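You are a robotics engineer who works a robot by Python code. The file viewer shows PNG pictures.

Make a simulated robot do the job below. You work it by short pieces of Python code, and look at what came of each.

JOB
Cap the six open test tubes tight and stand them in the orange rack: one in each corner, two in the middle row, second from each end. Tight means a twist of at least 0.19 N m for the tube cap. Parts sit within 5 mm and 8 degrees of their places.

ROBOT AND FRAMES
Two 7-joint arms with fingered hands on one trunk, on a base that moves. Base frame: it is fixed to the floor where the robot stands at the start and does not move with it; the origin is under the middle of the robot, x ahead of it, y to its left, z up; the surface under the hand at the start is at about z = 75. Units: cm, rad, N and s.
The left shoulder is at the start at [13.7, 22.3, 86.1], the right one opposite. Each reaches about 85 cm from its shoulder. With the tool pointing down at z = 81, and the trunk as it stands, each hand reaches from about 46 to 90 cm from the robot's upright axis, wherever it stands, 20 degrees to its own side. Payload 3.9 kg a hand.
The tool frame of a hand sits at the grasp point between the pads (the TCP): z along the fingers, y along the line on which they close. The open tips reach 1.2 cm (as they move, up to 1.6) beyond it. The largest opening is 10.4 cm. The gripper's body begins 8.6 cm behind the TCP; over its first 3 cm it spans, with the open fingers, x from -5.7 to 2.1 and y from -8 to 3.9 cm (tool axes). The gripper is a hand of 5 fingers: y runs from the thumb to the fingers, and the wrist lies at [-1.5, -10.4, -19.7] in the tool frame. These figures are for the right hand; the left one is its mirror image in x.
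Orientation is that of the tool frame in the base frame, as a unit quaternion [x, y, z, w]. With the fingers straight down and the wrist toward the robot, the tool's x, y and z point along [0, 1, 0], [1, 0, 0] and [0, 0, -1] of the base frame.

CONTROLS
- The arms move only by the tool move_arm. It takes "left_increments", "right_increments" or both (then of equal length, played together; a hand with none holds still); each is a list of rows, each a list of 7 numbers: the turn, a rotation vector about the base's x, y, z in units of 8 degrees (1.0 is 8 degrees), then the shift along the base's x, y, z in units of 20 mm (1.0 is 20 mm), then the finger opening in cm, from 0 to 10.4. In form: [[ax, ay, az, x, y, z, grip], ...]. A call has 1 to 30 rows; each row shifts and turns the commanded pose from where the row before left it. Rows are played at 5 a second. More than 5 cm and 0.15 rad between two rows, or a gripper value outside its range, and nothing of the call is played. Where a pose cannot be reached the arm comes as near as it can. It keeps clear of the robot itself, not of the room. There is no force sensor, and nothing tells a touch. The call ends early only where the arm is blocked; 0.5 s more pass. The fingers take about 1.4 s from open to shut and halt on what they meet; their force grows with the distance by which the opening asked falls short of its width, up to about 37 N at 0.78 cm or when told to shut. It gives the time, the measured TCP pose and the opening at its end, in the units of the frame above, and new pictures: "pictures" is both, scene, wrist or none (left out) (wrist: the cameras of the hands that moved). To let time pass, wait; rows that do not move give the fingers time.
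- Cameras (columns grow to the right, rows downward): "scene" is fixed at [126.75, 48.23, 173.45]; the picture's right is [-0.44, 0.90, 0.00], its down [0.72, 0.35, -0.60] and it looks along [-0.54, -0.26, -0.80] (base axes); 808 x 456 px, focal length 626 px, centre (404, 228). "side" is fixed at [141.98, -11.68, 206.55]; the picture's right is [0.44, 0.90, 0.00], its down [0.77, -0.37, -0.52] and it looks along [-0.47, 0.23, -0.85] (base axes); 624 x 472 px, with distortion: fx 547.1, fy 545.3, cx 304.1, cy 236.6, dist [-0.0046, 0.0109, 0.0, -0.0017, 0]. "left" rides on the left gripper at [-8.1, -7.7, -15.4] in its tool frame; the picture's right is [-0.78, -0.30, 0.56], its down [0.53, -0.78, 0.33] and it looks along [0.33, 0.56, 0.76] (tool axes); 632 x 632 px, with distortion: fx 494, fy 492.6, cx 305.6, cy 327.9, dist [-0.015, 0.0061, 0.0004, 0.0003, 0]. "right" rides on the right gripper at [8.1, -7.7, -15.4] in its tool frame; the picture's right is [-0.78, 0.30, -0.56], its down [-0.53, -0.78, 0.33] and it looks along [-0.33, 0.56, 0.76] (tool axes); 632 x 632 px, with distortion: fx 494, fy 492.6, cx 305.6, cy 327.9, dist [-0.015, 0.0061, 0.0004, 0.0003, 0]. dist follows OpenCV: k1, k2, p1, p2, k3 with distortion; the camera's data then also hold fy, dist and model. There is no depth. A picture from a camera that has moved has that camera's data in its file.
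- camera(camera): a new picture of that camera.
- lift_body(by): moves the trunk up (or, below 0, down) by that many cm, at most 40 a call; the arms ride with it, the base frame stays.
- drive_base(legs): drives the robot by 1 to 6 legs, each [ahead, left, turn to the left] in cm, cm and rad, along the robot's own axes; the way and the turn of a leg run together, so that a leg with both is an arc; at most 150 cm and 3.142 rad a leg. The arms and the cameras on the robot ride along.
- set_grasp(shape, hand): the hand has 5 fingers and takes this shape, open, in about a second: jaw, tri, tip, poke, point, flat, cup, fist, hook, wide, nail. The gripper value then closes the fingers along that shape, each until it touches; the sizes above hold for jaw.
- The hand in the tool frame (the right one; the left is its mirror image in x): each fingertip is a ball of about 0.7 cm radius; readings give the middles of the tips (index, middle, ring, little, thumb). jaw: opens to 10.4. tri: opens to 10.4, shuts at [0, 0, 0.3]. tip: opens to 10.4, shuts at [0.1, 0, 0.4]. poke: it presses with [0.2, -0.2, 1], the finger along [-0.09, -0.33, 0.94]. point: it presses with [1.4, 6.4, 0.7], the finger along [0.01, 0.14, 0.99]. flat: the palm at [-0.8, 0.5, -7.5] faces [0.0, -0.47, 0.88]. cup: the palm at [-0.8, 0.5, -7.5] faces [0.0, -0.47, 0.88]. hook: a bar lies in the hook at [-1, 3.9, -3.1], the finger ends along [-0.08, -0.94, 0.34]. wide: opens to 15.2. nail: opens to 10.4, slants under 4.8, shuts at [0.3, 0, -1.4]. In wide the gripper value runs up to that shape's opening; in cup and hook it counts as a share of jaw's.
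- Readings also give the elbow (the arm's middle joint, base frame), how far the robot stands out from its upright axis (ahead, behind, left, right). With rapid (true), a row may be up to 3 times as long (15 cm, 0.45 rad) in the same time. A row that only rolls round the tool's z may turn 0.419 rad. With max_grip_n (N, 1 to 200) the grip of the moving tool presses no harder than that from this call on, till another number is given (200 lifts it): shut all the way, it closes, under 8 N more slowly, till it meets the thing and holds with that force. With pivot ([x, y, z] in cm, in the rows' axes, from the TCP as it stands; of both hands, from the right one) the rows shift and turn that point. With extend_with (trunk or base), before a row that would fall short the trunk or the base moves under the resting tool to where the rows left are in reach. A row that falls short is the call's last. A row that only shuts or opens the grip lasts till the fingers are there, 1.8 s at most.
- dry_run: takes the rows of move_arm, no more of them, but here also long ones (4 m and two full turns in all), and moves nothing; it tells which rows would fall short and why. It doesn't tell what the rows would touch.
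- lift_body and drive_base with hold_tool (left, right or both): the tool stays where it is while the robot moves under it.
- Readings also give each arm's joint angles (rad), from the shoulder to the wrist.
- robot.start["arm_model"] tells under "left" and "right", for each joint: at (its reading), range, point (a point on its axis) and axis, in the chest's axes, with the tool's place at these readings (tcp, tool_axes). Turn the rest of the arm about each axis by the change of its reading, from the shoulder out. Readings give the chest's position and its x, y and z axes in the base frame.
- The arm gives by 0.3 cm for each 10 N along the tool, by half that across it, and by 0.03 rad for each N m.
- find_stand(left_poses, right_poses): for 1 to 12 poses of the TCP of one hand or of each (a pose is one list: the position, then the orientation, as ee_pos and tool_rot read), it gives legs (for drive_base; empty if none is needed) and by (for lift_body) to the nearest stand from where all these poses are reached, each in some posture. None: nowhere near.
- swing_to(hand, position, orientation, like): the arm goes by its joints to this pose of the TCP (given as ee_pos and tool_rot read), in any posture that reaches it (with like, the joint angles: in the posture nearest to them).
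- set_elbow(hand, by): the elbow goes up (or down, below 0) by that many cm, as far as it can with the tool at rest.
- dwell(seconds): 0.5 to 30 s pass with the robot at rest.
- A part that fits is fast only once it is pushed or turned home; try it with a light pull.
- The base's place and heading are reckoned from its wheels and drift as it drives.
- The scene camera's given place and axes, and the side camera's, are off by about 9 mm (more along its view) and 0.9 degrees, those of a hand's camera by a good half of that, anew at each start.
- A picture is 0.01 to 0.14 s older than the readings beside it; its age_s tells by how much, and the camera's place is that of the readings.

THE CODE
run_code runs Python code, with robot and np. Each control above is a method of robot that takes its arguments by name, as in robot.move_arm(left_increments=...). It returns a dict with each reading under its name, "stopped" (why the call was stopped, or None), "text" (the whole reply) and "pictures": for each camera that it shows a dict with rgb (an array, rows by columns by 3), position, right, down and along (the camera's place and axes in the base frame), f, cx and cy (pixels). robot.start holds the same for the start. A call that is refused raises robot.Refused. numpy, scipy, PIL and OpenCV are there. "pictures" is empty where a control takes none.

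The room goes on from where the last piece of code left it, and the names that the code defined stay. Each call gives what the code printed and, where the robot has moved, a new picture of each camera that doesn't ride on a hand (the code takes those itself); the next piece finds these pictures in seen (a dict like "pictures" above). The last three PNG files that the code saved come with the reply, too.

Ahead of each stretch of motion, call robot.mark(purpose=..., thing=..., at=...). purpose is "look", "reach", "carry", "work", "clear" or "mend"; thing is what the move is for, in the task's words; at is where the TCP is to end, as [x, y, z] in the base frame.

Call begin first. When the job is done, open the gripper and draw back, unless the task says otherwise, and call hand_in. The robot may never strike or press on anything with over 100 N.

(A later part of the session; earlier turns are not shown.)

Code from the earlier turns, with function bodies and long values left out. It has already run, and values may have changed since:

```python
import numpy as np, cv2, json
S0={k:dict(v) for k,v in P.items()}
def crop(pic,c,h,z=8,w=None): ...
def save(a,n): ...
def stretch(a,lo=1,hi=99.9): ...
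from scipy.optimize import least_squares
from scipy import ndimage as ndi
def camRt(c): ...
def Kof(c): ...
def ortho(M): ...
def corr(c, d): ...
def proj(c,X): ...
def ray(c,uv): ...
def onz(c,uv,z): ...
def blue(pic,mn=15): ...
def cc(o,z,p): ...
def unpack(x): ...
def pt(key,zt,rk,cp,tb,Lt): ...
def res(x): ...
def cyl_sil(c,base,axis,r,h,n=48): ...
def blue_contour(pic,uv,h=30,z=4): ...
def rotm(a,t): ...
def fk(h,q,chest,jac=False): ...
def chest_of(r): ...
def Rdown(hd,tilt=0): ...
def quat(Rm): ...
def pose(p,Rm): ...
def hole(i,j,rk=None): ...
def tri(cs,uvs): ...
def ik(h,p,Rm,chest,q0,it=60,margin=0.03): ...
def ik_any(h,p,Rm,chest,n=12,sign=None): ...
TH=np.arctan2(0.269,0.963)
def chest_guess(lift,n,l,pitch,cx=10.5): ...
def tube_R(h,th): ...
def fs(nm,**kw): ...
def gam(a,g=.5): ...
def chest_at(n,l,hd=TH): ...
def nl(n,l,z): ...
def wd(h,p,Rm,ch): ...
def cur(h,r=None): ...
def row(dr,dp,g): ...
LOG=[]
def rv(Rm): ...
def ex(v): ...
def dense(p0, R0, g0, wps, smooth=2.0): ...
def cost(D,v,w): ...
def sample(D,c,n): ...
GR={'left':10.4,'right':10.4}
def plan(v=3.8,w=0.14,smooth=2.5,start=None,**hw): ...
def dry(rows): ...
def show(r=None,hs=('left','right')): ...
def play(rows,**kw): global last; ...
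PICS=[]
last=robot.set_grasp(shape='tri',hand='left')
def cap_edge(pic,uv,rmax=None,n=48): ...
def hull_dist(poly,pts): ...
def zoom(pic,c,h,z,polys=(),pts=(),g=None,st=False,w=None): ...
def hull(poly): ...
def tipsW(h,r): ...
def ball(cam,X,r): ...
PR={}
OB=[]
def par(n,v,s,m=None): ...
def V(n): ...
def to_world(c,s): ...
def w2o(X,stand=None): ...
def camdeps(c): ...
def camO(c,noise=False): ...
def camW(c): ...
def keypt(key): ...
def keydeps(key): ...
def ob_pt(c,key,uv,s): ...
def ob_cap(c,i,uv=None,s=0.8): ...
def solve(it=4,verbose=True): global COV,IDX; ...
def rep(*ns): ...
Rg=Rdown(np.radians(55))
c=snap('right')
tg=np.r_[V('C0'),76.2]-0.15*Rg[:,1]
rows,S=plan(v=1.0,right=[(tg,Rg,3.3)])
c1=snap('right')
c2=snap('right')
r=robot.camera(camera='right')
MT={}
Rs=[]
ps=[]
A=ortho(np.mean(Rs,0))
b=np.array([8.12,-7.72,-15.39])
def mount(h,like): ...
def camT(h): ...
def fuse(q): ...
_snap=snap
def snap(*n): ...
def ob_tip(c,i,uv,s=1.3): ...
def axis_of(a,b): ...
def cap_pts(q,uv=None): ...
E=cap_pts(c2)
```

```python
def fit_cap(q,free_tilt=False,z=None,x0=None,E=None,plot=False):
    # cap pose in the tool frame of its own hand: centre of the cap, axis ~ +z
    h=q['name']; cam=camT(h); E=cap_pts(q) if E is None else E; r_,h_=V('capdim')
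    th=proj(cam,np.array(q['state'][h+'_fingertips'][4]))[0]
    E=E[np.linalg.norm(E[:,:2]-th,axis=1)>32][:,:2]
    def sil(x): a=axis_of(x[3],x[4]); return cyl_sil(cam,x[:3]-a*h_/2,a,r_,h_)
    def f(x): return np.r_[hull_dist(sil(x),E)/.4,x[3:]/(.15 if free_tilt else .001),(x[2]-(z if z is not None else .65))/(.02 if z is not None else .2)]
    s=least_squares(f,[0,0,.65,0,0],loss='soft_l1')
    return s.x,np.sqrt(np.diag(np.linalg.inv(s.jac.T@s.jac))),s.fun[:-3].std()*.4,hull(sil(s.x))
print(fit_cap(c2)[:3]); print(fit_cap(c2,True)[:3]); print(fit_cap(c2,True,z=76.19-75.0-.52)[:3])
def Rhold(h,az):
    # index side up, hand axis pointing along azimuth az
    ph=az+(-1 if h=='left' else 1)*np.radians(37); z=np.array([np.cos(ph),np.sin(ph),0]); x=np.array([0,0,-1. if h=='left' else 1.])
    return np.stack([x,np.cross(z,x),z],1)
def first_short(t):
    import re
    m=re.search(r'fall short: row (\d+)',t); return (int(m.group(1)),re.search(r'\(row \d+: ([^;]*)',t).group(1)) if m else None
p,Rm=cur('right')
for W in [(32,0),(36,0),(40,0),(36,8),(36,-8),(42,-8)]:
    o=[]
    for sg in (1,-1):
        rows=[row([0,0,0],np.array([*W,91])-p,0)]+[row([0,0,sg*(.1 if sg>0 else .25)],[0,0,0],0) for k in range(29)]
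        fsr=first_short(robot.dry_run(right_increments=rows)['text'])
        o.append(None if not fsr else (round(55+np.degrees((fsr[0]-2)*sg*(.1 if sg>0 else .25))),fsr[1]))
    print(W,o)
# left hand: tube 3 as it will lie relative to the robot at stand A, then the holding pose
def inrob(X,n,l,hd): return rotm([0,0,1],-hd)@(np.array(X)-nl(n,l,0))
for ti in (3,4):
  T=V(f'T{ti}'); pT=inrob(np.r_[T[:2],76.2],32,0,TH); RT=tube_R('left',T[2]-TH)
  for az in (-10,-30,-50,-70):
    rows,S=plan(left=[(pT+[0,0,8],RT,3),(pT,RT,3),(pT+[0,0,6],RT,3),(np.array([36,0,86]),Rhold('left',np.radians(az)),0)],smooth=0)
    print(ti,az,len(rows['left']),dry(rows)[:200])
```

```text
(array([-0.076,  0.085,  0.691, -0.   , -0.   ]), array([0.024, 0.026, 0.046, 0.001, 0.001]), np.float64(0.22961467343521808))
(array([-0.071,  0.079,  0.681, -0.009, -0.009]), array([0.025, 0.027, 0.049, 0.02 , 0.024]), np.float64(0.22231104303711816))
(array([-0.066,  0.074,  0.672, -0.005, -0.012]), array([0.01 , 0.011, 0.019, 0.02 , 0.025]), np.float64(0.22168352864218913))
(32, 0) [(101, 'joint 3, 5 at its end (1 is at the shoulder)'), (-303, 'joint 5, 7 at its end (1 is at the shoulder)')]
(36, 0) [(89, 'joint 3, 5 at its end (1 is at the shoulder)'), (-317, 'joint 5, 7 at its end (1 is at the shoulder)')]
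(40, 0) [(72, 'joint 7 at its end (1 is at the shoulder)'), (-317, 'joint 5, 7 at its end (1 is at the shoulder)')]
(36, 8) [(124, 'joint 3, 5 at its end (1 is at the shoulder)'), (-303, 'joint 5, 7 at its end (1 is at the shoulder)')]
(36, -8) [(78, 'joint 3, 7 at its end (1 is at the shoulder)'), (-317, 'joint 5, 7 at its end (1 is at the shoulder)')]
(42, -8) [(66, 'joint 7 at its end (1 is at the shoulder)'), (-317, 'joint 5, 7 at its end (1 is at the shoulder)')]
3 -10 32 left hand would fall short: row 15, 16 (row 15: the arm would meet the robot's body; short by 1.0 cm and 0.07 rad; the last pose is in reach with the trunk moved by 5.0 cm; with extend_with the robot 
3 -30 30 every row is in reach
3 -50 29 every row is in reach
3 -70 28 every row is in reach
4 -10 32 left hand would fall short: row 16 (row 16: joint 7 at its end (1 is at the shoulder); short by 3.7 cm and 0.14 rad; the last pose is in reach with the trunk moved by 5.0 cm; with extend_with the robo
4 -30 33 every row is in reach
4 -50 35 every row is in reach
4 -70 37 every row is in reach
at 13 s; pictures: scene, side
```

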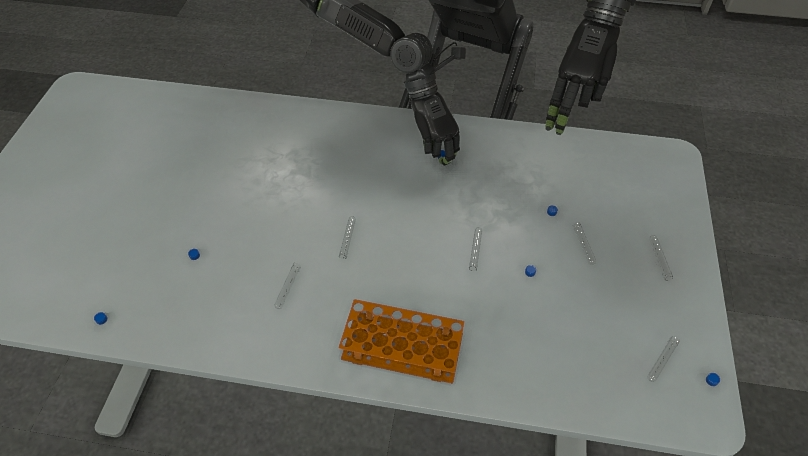

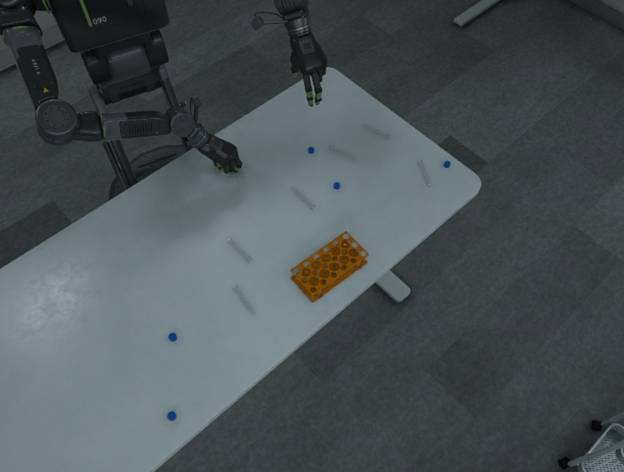

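```python
CMD={'right':(np.array([39.12,14.65,76.18]),Rdown(np.radians(55))),'left':(np.array([44.23,38.03,102.93]),cur('left')[1])}
_plan=plan
def plan(**kw):
    kw.setdefault('start',CMD); return _plan(**kw)
def play(rows,free=True,**kw):
    global last
    n=len(next(iter(rows.values()))); nc=int(np.ceil(n/30)); k=int(np.ceil(n/nc))
    for i in range(0,n,k):
        r=robot.move_arm(**{h+'_increments':rs[i:i+k] for h,rs in rows.items()},**kw); last=r
        for h,rs in rows.items():
            p,Rm=CMD[h]
            for x in rs[i:i+k]: p=p+2*np.array(x[3:6]); Rm=ex(np.array(x[:3])*np.radians(8))@Rm
            GR[h]=rs[i:i+k][-1][6]; pm,Rmm=cur(h,r); e=pm-p; er=rv(Rmm@Rm.T)
            print('  ',h,'err',e,er)
            g=1.0 if r['stopped'] else (0.3 if free else 0)
            CMD[h]=(p+g*e,ex(g*er)@Rm)
        LOG.append({a:b for a,b in r.items() if a!='pictures'})
        if r['stopped']: print('STOPPED',r['stopped']); break
    return r
T=V('T3'); pT=inrob(np.r_[T[:2],89],32,0,TH); RT=tube_R('left',T[2]-TH); print(pT)
robot.mark(purpose='carry',thing='first cap',at=[36,2,97])
p,Rm=CMD['right']
rows,S=plan(right=[(p+[0,0,4],Rm,0),(np.array([36,2,97.]),Rdown(np.radians(72)),0)],left=[(pT,RT,3.6)])
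print(len(rows['left']),dry(rows)); play(rows); show()
c3,c4=snap('right','left'); print(fit_cap(c3,True)[:3])
save(np.hstack([c3['rgb'],c4['rgb']]),'a.png')
```

```text
[28.661 33.754 89.   ]
11 every row is in reach
   right err [-0.07 -0.04 -0.01] [ 0.004 -0.001  0.005]
   left err [-0.141  0.036  0.16 ] [-0.006  0.001  0.001]
t 16.6 stopped None chest [-2.45, 0.25, 120.94]
left [28.52 33.79 89.16] x [ 0.941  0.337 -0.003] z [-0.001 -0.006 -1.   ] hd -70.3 w 3.29 
   q [1.756, 1.669, -2.143, 2.093, 1.951, -0.822, -1.086] elb [0.2, 55.02, 119.41] 
   tips [[-0.9, 2.53, 0.33], [0.92, 2.46, 0.43], [2.47, -0.69, -5.48], [3.58, -0.83, -6.29], [0.01, -2.57, 0.3]]
right [35.93  1.96 96.99] x [-0.953  0.304  0.001] z [ 0.001  0.004 -1.   ] hd 72.3 w 0.98 
   q [1.524, 0.579, -1.637, 2.073, -1.854, 0.878, -2.831] elb [30.09, -38.47, 118.78] 
   tips [[0.93, 1.11, 0.47], [-0.88, 1.25, 0.47], [-2.51, -0.34, -6.6], [-3.75, -0.49, -7.09], [0.05, -1.35, 0.37]]
(array([-0.202,  0.104,  0.802, -0.001,  0.05 ]), array([0.043, 0.051, 0.086, 0.048, 0.058]), np.float64(0.8401039344383566))
at 17 s; pictures: scene, side, a.png
```

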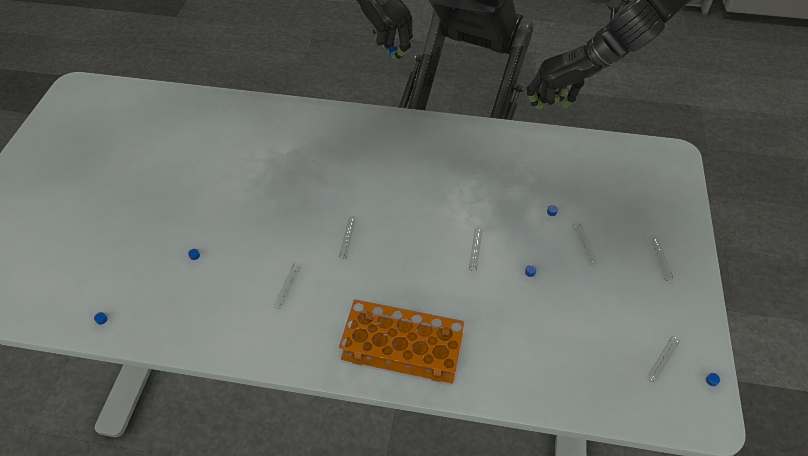

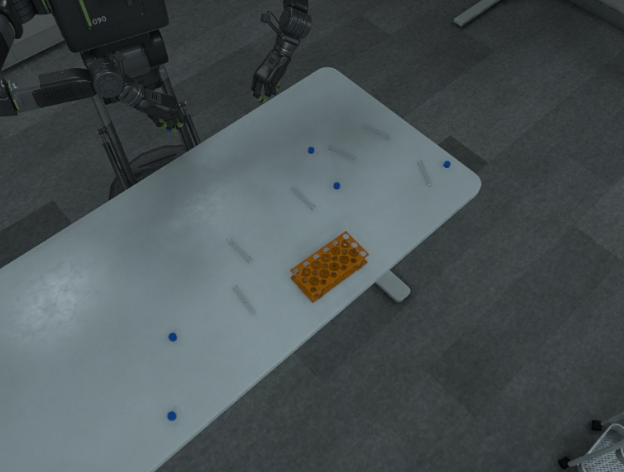

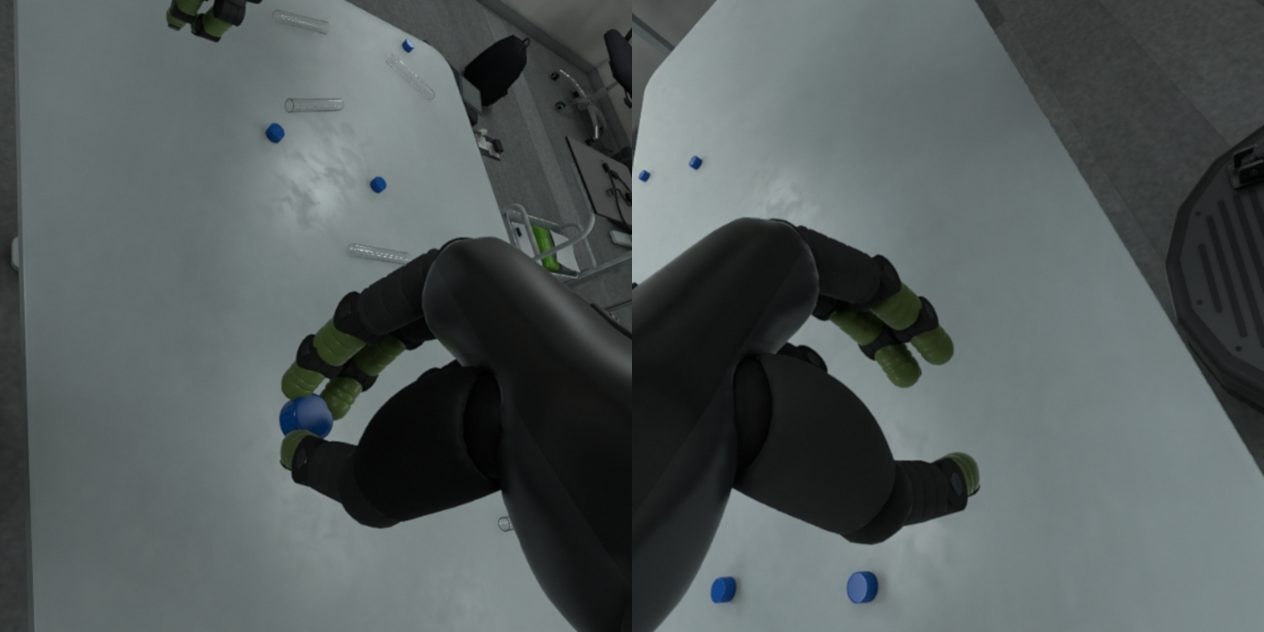

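```python
save(np.hstack([zoom(q,(310,415),60,7,polys=[ball(camT('right'),np.array(X),.62) for X in q['state']['right_fingertips']],g=.6) for q in(c2,c3)]),'a.png')
save(np.hstack([gam(crop(seen['scene'],(392,48),20,18)),gam(crop(seen['side'],(168,125),20,18))]),'b.png')
save(zoom(c4,(300,380),120,4,polys=[ball(camT('left'),np.array(X),.62) for X in c4['state']['left_fingertips']],g=.6),'c.png')
```

```text
at 17 s; pictures: a.png, b.png, c.png
```

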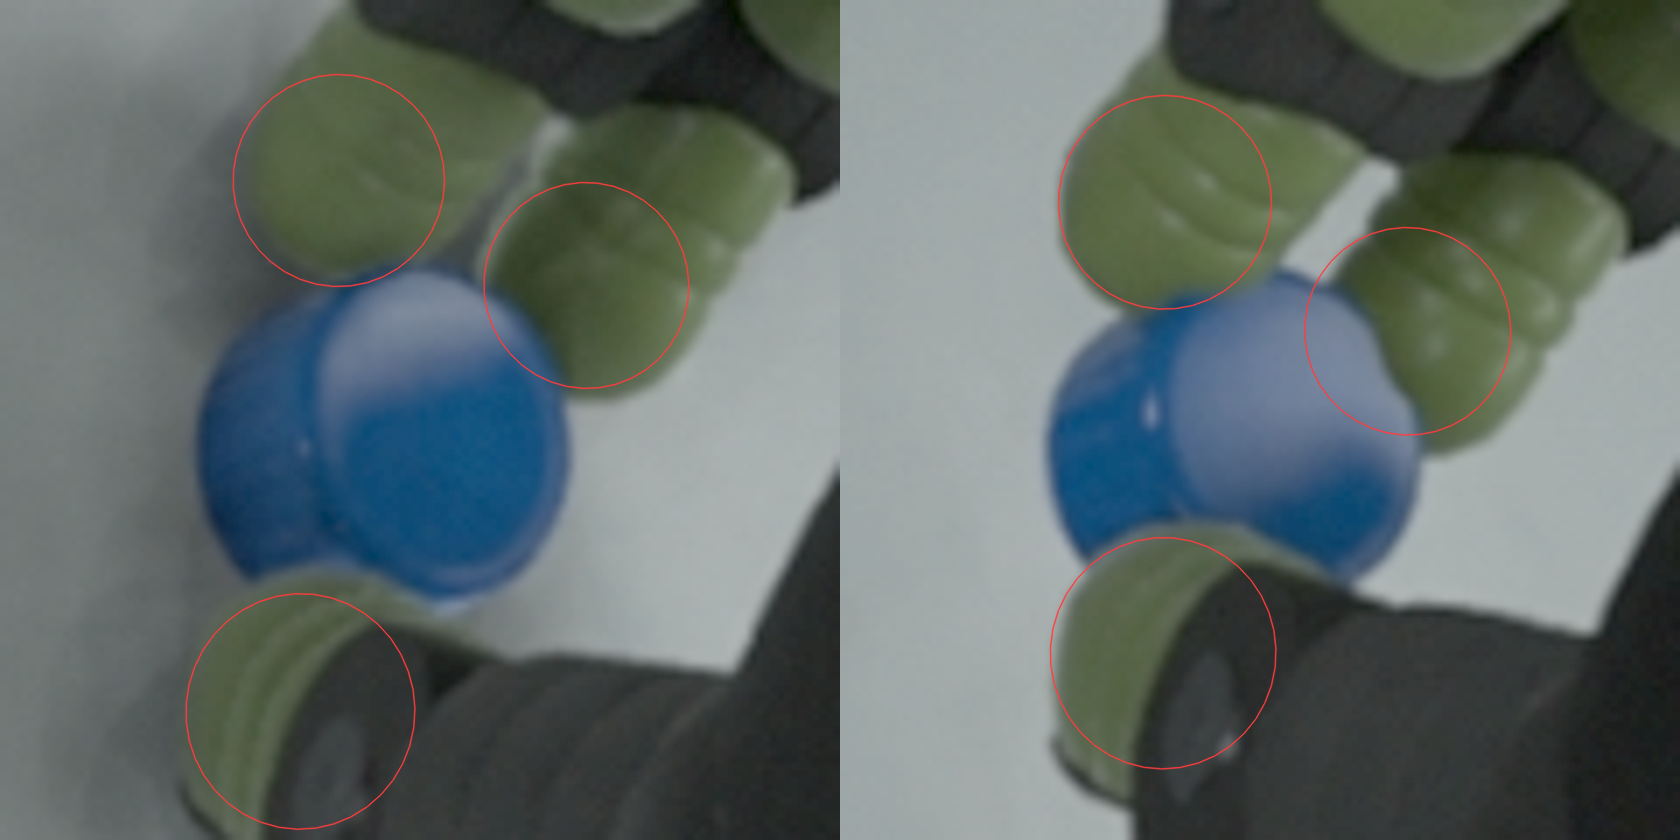

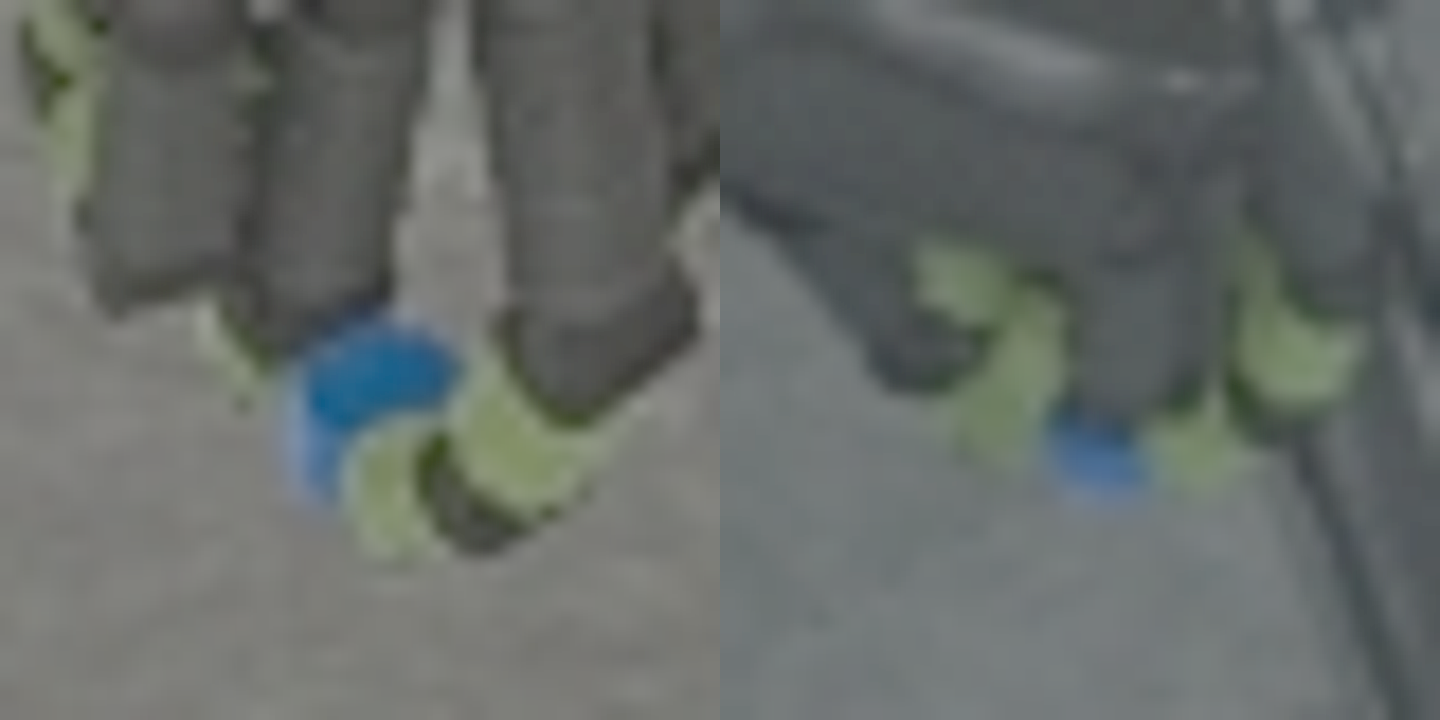

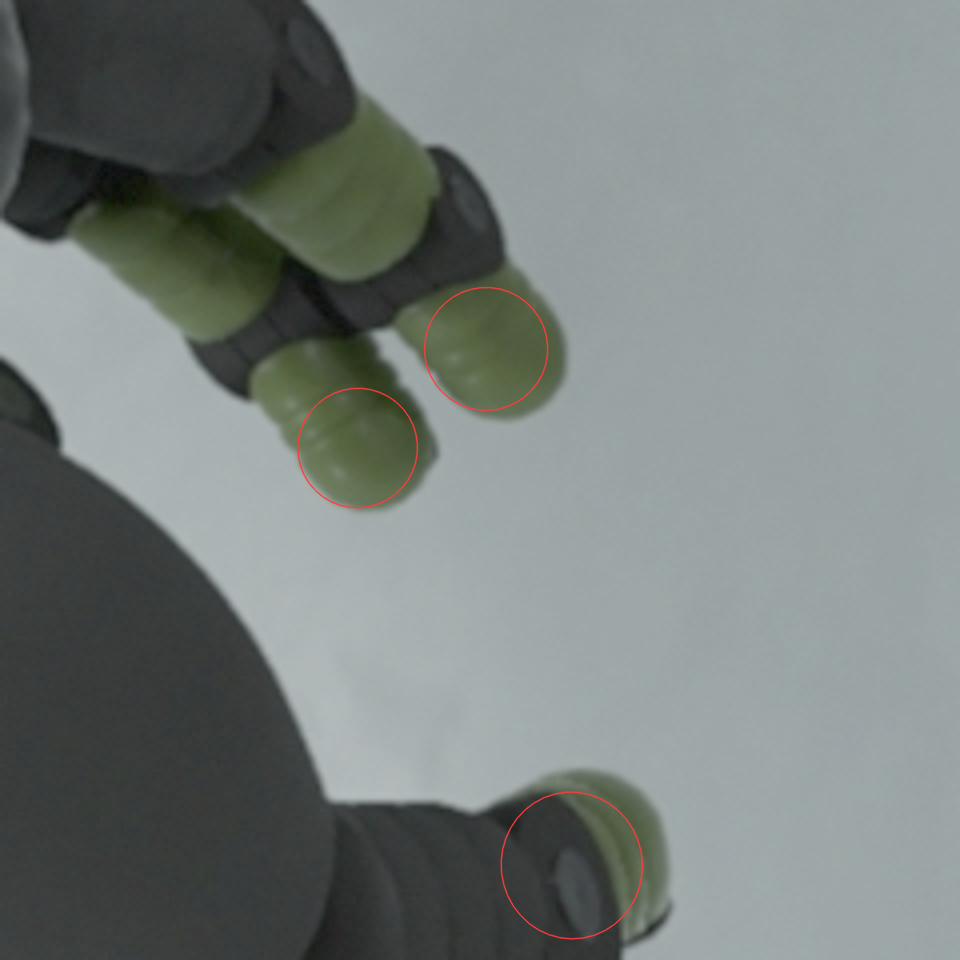

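```python
ob_tip(c4,0,cc((180,260),4,(503,355))); ob_tip(c4,1,cc((180,260),4,(369,449)))
for i in (1,3,2,4): ob_cap(c4,i)
for i in (1,3): ob_cap(c3,i)
solve(3); rep('zt','cam_left','cam_right','capdim','C1','C3')
robot.mark(purpose='reach',thing='test tube (drive up to the table)',at=[*V('T3')[:2],89])
r=robot.drive_base(legs=[[31.3,6.3,0.268]]); last=r; print(r['text'])
```

```text
zt [75.018] +- [0.101]
cam_left [0.003 0.001 0.003 0.167 0.265 0.058] +- [0.002 0.002 0.002 0.047 0.054 0.106]
cam_right [ 0.004  0.001 -0.    -0.262 -0.12  -0.82 ] +- [0.002 0.002 0.002 0.045 0.055 0.112]
capdim [0.965 1.025] +- [0.005 0.016]
C1 [43.922 40.909] +- [0.072 0.054]
C3 [59.499 41.519] +- [0.088 0.063]
time: 19.5
left_ee_pos: [48.28, 50.31, 89.19]
left_tool_rot: [0.954, 0.3, 0.0, 0.005]
left_grip_width: 3.29
left_shape: tri
left_fingertips: [[-0.9, 2.53, 0.33], [0.92, 2.46, 0.43], [2.47, -0.69, -5.48], [3.58, -0.83, -6.29], [0.01, -2.57, 0.3]]
left_joint angles: [1.754, 1.667, -2.143, 2.093, 1.95, -0.82, -1.084]
left_elbow: [15.28, 63.57, 119.52]
right_ee_pos: [63.7, 21.68, 97.07]
right_tool_rot: [0.024, 1.0, 0.002, 0.0]
right_grip_width: 0.97
right_shape: tri
right_fingertips: [[0.88, 0.99, 0.41], [-0.89, 1.09, 0.42], [-2.51, -0.34, -6.6], [-3.75, -0.49, -7.09], [0.0, -1.43, 0.32]]
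right_joint angles: [1.524, 0.579, -1.637, 2.073, -1.854, 0.878, -2.831]
right_elbow: [68.43, -19.02, 118.6]
trunk travel left (down, up): [-32.4, 6.8]
robot x, y, heading: [29.55, 10.2, 0.26]
stands out: [42.5, 35.3, 61.8, 44.7]
chest position: [27.09, 9.84, 120.85]
chest axes: [[0.9651, 0.2614, -0.018], [-0.2614, 0.9652, -0.0013], [0.017, 0.006, 0.9998]]
at 19 s; pictures: scene, side
```

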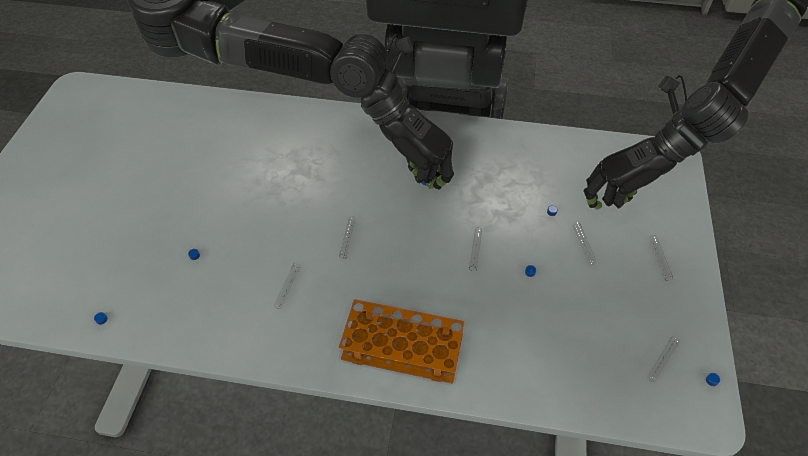

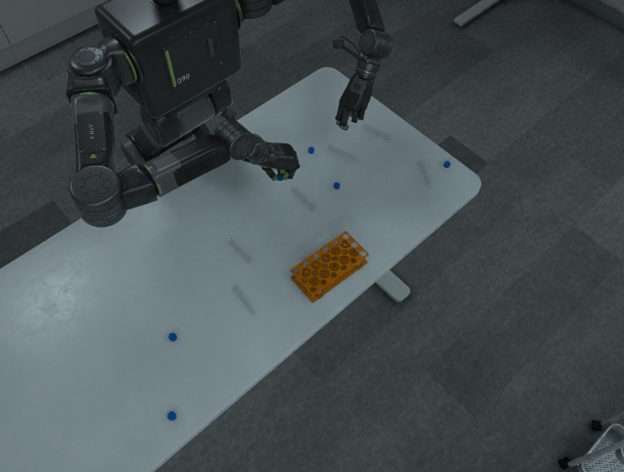

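```python
STAND=1; par('st1',[0,0,0],[1.5,1.5,.03])
cl,cr=snap('left','right')
for q in(cl,cr): CMD[q['name']]=q['tool']
def tube_outline(cam,M,d,L=None,r=None):
    # M mouth centre, d unit axis from bottom to mouth
    r=r or V('tubedim')[0]; L=L or V('tubedim')[1]
    a=np.cross(d,[0.3,0.5,0.81]); a/=np.linalg.norm(a); b=np.cross(d,a); th=np.linspace(0,2*np.pi,40)
    ring=proj(cam,M+r*(np.outer(np.cos(th),a)+np.outer(np.sin(th),b)))
    return hull(np.vstack([ring,ball(cam,M-d*(L-r),r)])),ring
def tubeW(i):
    M=keypt(('M',i)); d=M-keypt(('T',i)); return M,d/np.linalg.norm(d)
def overlay(q,z=1):
    cam=camW(q); pl=[];pts=[]
    for i in range(6):
        M,d=tubeW(i)
        if (M-cam['position'])@cam['along']>5: pl+=list(tube_outline(cam,M,d))
        X=keypt(('C',i))
        if (X-cam['position'])@cam['along']>5: pts.append(proj(cam,X)[0])
    pl=[p for p in pl if np.abs(p).max()<2000]; pts=[p for p in pts if np.abs(p).max()<2000]
    return zoom(q,(316,316),316,z,pl,pts)
save(np.hstack([overlay(cl),overlay(cr)]),'a.png')
```

```text
at 19 s; pictures: a.png
```

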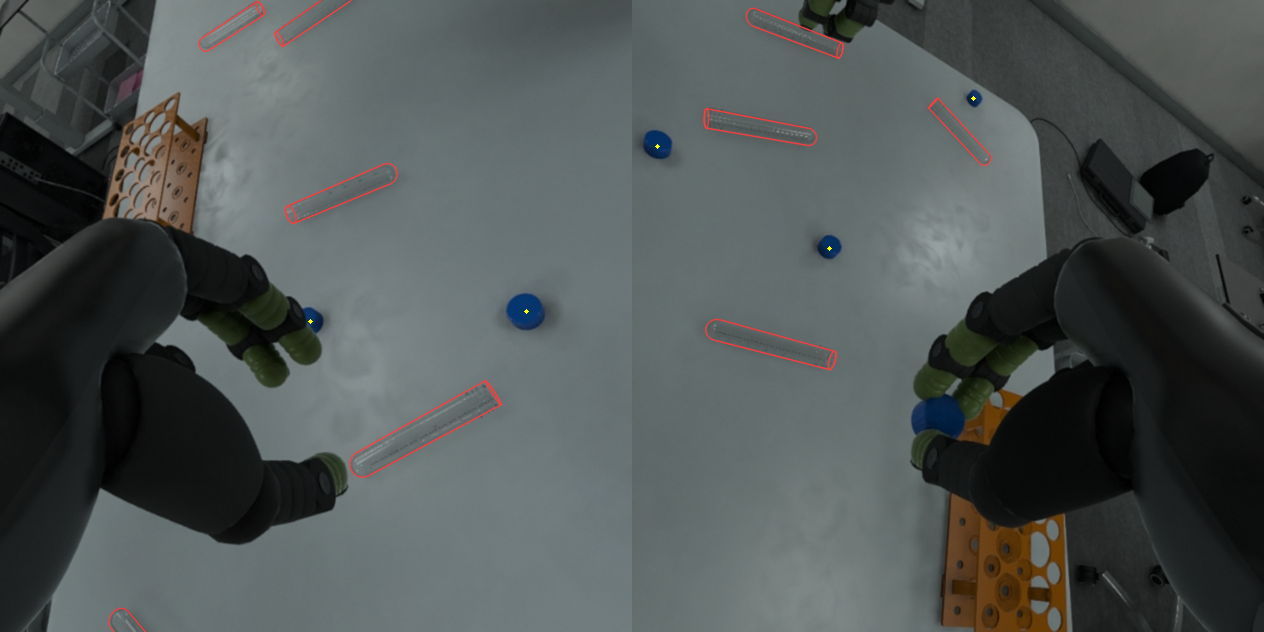

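```python
ob_cap(cl,1); ob_cap(cr,1); ob_cap(cr,3); ob_cap(cr,5)
solve(2); rep('st1')
M,d=tubeW(3)
save(np.vstack([zoom(cl,(426,429),55,7,w=85,st=True),zoom(cl,(426,429),55,7,tube_outline(camW(cl),M,d),w=85,st=True)]),'a.png')
save(np.hstack([zoom(cl,(160,160),75,6,w=65,g=.8,pts=[proj(camW(cl),keypt((t,i,j)))[0] for t in 'HB' for i in range(6) for j in range(3)]),zoom(cr,(375,560),75,6,w=70,g=.7,pts=[proj(camW(cr),keypt((t,i,j)))[0] for t in 'HB' for i in range(6) for j in range(3)])]),'b.png')
```

```text
st1 [ 0.032 -0.071  0.002] +- [0.091 0.081 0.003]
at 19 s; pictures: a.png, b.png
```

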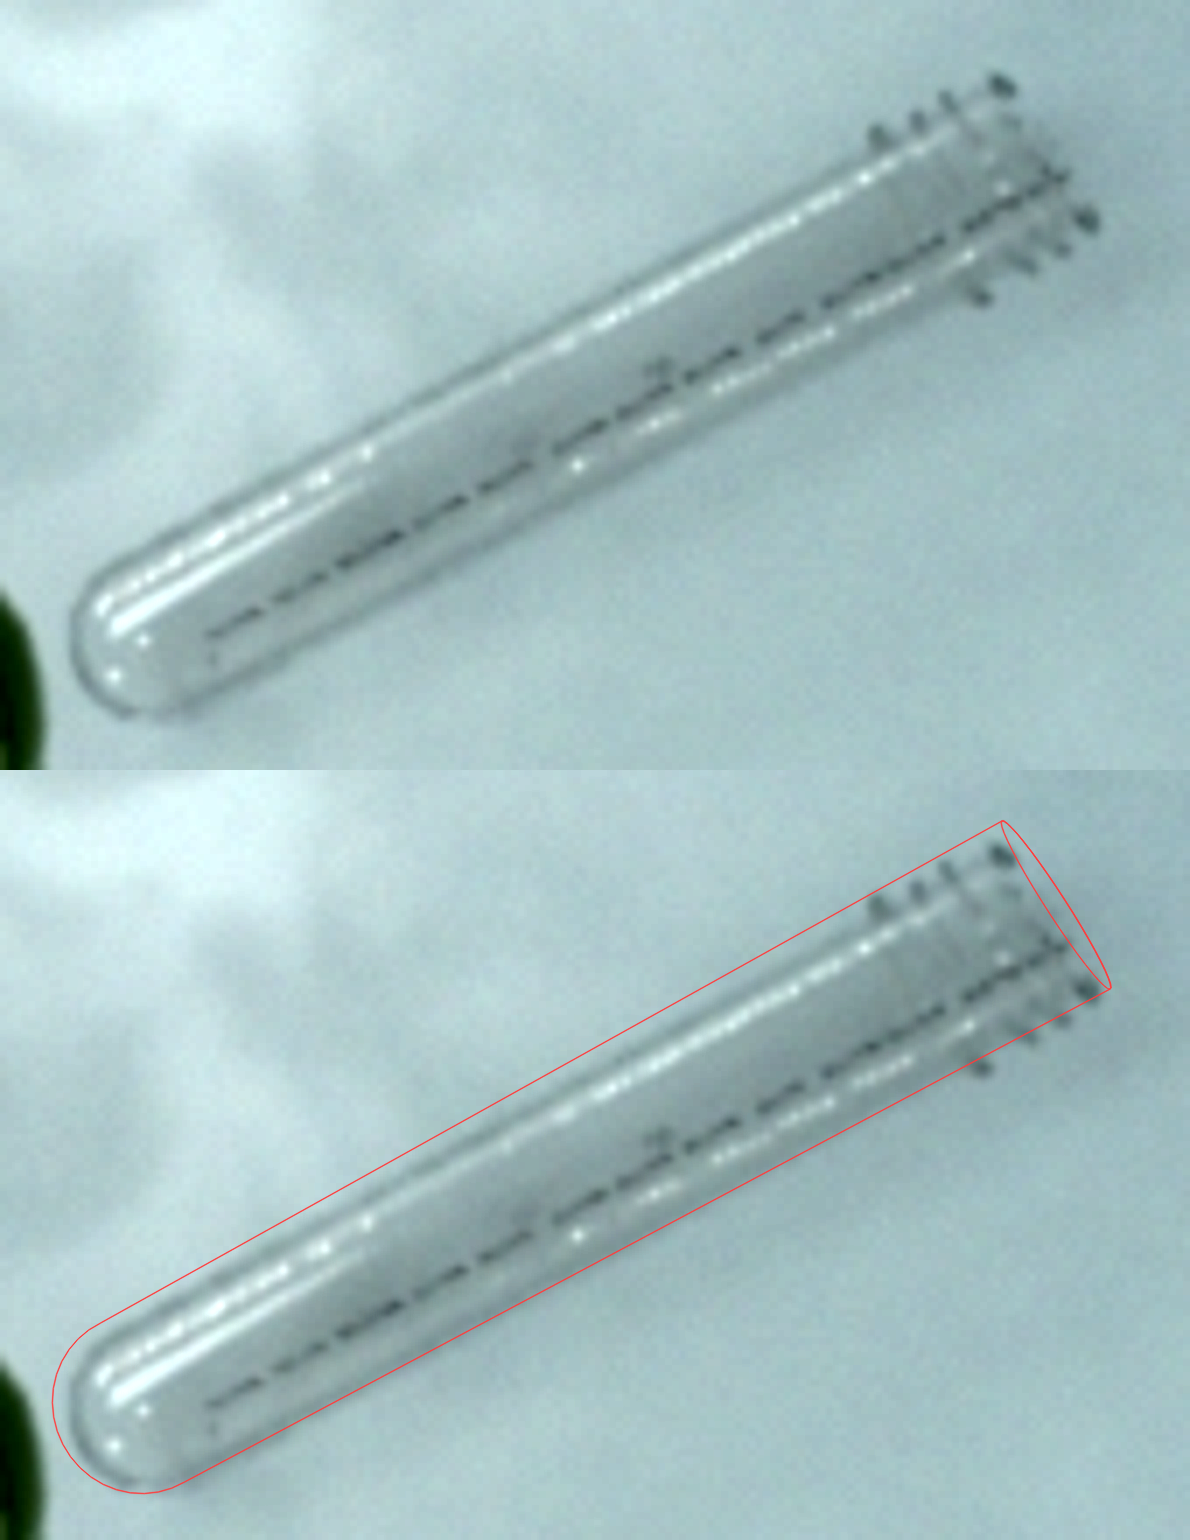

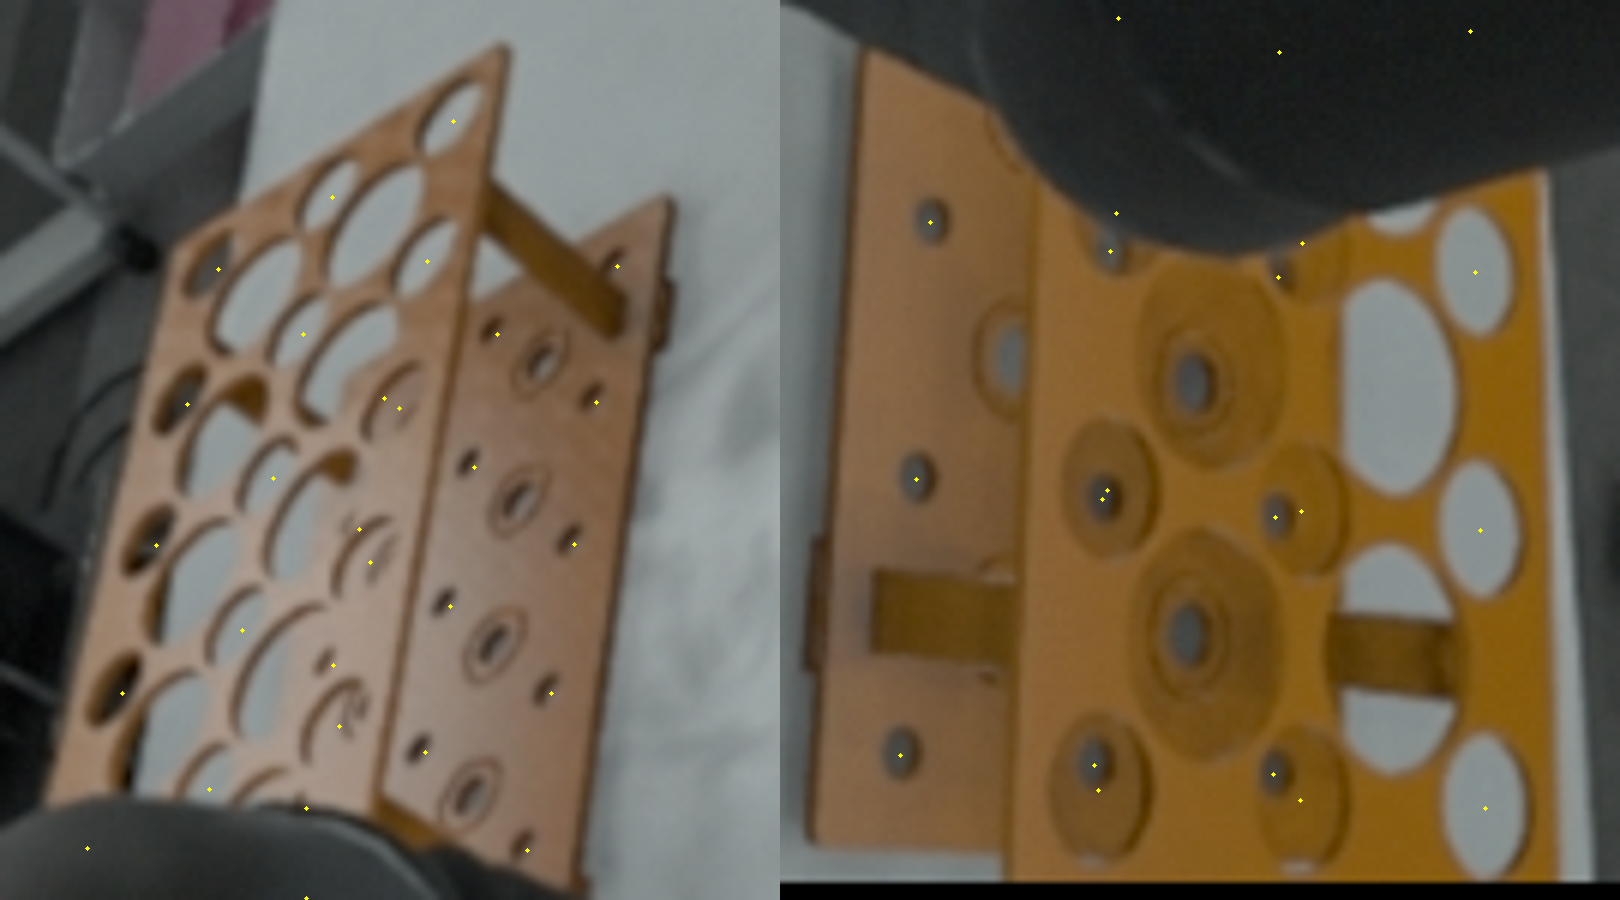

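```python
def tube_samples(cam,M,d,L=None,r=None,ss=None):
    r=r or V('tubedim')[0]; L=L or V('tubedim')[1]; out=[]
    for s_ in (np.arange(1.9,L-r,0.7) if ss is None else ss):
        X=M-d*s_; v=X-cam['position']; n=np.cross(d,v); n/=np.linalg.norm(n)
        for sg in(1,-1):
            u,u0,u1=proj(cam,[X+sg*n*r,X,X+sg*n*r+d*.1]); t=(u1-u)/np.linalg.norm(u1-u); nn=np.array([t[1],-t[0]]); nn*=np.sign(nn@(u-u0)); out.append((u,nn,4))
    if ss is None:
        X=M-d*(L-r); v=X-cam['position']; v/=np.linalg.norm(v); n=np.cross(d,v); n/=np.linalg.norm(n); m=np.cross(v,n); m*=-np.sign(m@d)
        for a in np.radians([-60,-40,-20,0,20,40,60]):
            u,u0=proj(cam,[X+r*(m*np.cos(a)+n*np.sin(a)),X]); out.append((u,(u-u0)/np.linalg.norm(u-u0),1))
    return out
def find_edges(q,sm,win=3.5,sign=1,minlum=55):
    g=q['rgb'].astype(np.float32).mean(2); rr=np.arange(-win-2,win+2.01,.25); out=[]
    for u,nn,hw in sm:
        if not(6<u[0]<g.shape[1]-6 and 6<u[1]<g.shape[0]-6): continue
        t=np.array([-nn[1],nn[0]]); tt=np.arange(-hw,hw+.1,1.)
        G=u[None,None]+rr[:,None,None]*nn+tt[None,:,None]*t-.5
        Vv=ndi.map_coordinates(g,[G[...,1],G[...,0]],order=3,prefilter=False)
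        if Vv.min()<minlum: continue
        dv=ndi.gaussian_filter1d(Vv.mean(1),1.5,order=1)*4; dv=np.abs(dv) if sign==0 else dv*sign
        k=8+np.argmax(dv[8:-8])
        if dv[k]>0.8 and 8<k<len(rr)-9: out.append(np.r_[u+nn*rr[k],dv[k]])
    return np.array(out)
def tube_res(cam,M,d,E,L=None,r=None):
    # distance (px) of the rays through E from the capsule's surface
    r=r or V('tubedim')[0]; L=L or V('tubedim')[1]; Rm,t=camRt(cam)
    p=cv2.undistortPoints(E[:,None,:2].astype(float),Kof(cam),np.array(cam.get('dist',np.zeros(5)),float))[:,0]
    D=np.c_[p,np.ones(len(p))]@Rm; D/=np.linalg.norm(D,axis=1)[:,None]
    B=M-d*(L-r); w=B-t; b=D@d; s_=(b*(D@w)-w@d)/(1-b*b); s_=np.maximum(s_,0)
    X=w+s_[:,None]*d; dep=(X*D).sum(1); return (np.linalg.norm(X-dep[:,None]*D,axis=1)-r)/dep*cam['f']
def ob_tube(q,i,win=3.5,s=.9):
    E=find_edges(q,tube_samples(camW(q),*tubeW(i)),win)
    if len(E): OB.append(dict(n=(q['id'],('tube',i)),d=camdeps(q)+keydeps(('M',i)),s=s,f=lambda:tube_res(camW(q),*tubeW(i),E)))
    return E
PR['tubedim']['v'][0]=.70; PR['tubedim']['m'][0]=.70
for o in OB:
    if o['n'][1][0] in('T',): o['s']*=2.5
EE=[(q,i,ob_tube(q,i)) for q,i in[(cl,3),(cl,2),(cr,2),(cr,3)]]
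ob_pt(cl,('M',3),cc((341,374),7,((1001+1090)/2+4,(83+220)/2-2)),.6)
for (t,i,j),p in {('H',0,0):(449,117),('H',0,1):(327,193),('H',0,2):(210,263),('H',1,0):(423,258),('H',1,2):(180,400),('H',2,2):(148,541),('H',3,2):(113,689),('B',1,0):(591,397),('B',2,0):(569,539),('B',3,0):(546,689),('B',1,1):(469,462),('B',2,1):(444,602),('B',3,1):(419,748)}.items(): ob_pt(cl,(t,i,j),cc((95,85),6,p),.6)
for (t,i,j),p in {('H',0,2):(1484,806),('H',1,2):(1480,528),('H',2,2):(1476,271),('H',0,0):(1100,790),('H',1,0):(1110,488),('B',0,0):(901,753),('B',1,0):(918,477),('B',2,0):(932,220),('B',0,2):(1275,773),('B',1,2):(1277,516)}.items(): ob_pt(cr,(t,i,j),cc((305,485),6,(p[0]-780,p[1])),.5)
solve(3); rep('zt','st1','tubedim','T3','T2','rack','cam_left','cam_right')
save(np.vstack([np.hstack([zoom(q,proj(camW(q),(keypt(('M',i))+keypt(('T',i)))/2)[0],55,5,tube_outline(camW(q),*tubeW(i)),E,w=85,st=True) for q,i,E in EE[k:k+2]]) for k in(0,2)]),'a.png')
```

```text
big (12, ('tube', 2)) 2.8
zt [75.074] +- [0.08]
st1 [ 0.062 -0.107  0.002] +- [0.073 0.07  0.001]
tubedim [0.724 9.817] +- [0.008 0.038]
T3 [49.252 48.936 -2.525] +- [0.071 0.062 0.004]
T2 [59.098 30.416  0.259] +- [0.068 0.052 0.006]
rack [83.518 26.409  0.217  3.428  3.404  4.662  0.437] +- [0.088 0.074 0.002 0.007 0.011 0.036 0.037]
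cam_left [ 0.003 -0.     0.003  0.153  0.251  0.029] +- [0.002 0.001 0.001 0.044 0.051 0.095]
cam_right [ 0.005 -0.    -0.    -0.28  -0.126 -0.843] +- [0.002 0.001 0.001 0.039 0.047 0.096]
at 19 s; pictures: a.png
```

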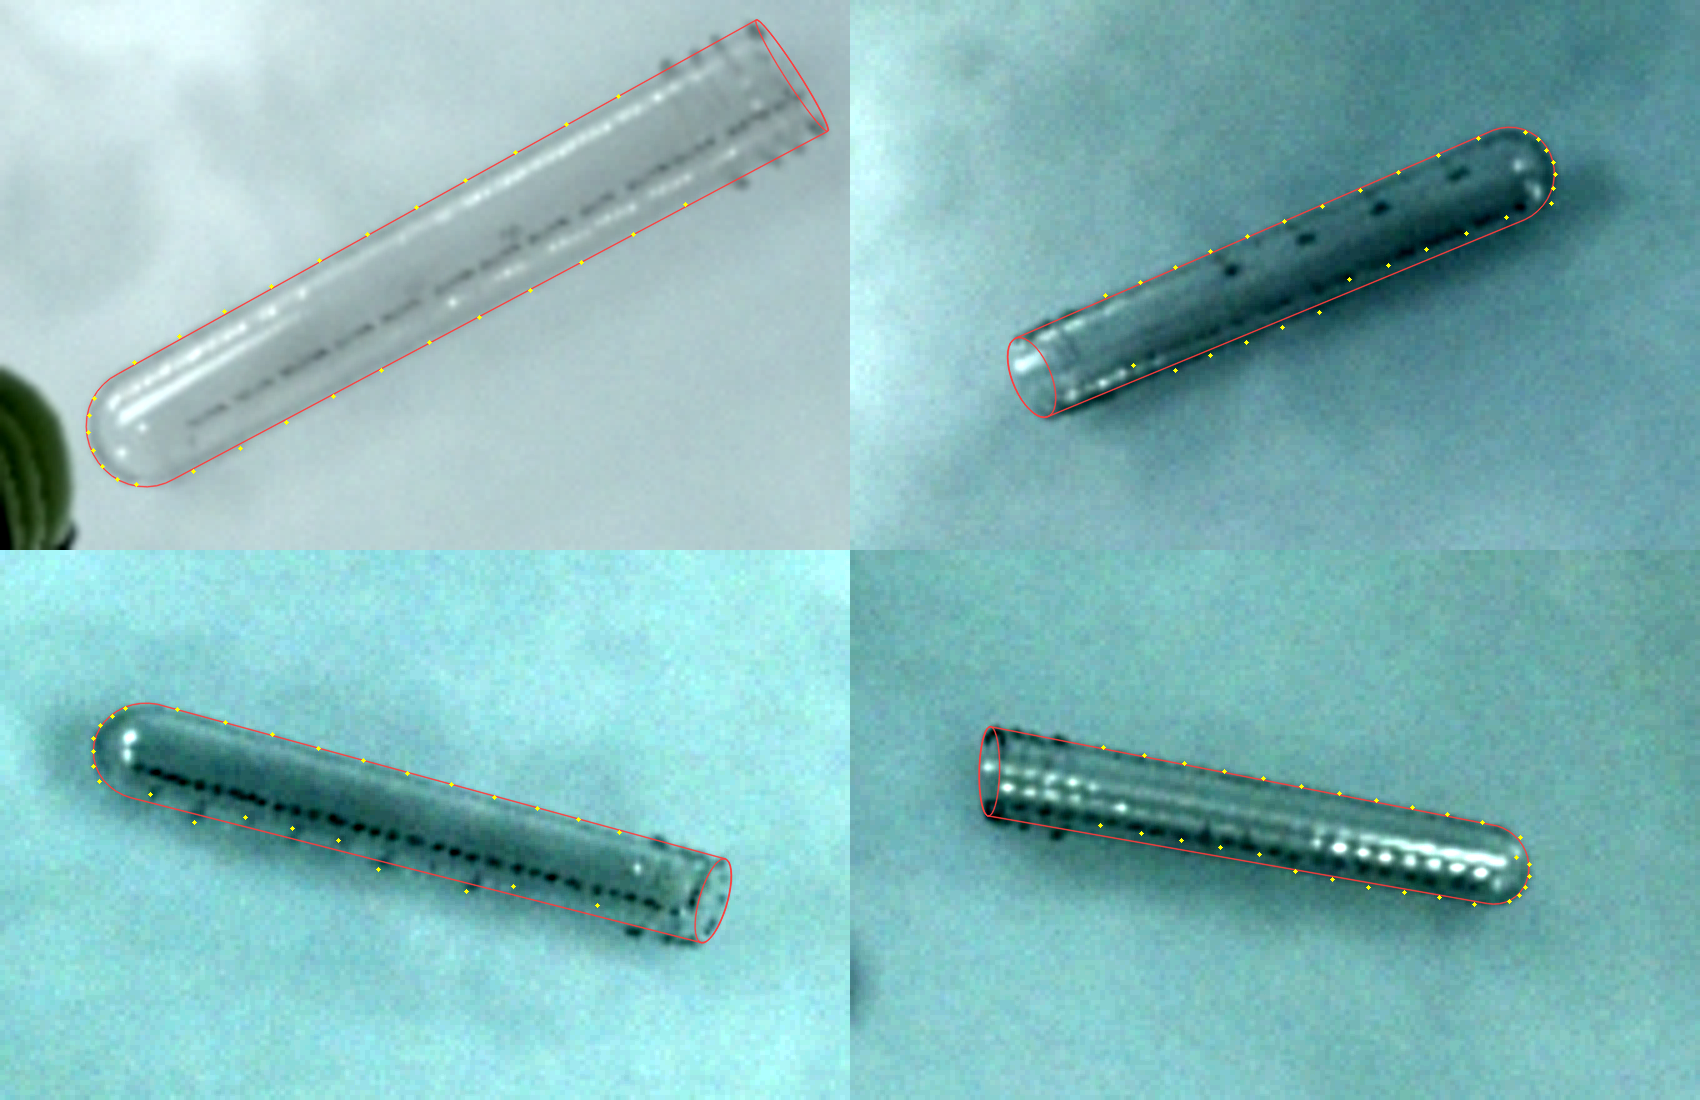

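```python
def tube_grasp(h,i,s=5.2,z=76.13):
    M,d=tubeW(i); X=w2o(M-d*s); th=V(f'T{i}')[2]-V(f'st{STAND}')[2]
    return np.r_[X[:2],z],tube_R(h,th)
pg,Rg=tube_grasp('left',3); print(pg)
robot.mark(purpose='reach',thing='first test tube',at=list(pg))
rows,S=plan(v=2.6,left=[(pg+[0,0,4],Rg,3.2),(pg,Rg,3.2)],smooth=1.5); print(dry(rows))
play(rows); q1=snap('left')
play({'left':[row([0,0,0],[0,0,0],0)]*2},free=False,max_grip_n=200); show(hs=('left',)); q2=snap('left')
save(np.hstack([zoom(q,(325,420),110,4,tube_outline(camW(q),*tubeW(3)),w=130,g=.7) for q in(q1,q2)]),'a.png')
```

```text
[49.484 49.231 76.13 ]
every row is in reach
   left err [-0.224 -0.101  0.15 ] [0.001 0.003 0.003]
   left err [0.183 0.079 0.105] [0.003 0.    0.002]
t 22.2 stopped None chest [27.15, 9.83, 120.74]
left [49.6  49.28 76.28] x [0.815 0.579 0.001] z [-0.001  0.004 -1.   ] hd -54.6 w 1.38 
   q [1.367, 1.361, -2.192, 1.862, 2.171, -0.391, -1.389] elb [24.24, 64.99, 117.55] 
   tips [[-0.84, 1.2, 0.41], [0.99, 1.24, 0.42], [2.47, -0.69, -5.48], [3.58, -0.83, -6.29], [-0.02, -1.73, 0.28]]
at 22 s; pictures: scene, side
```

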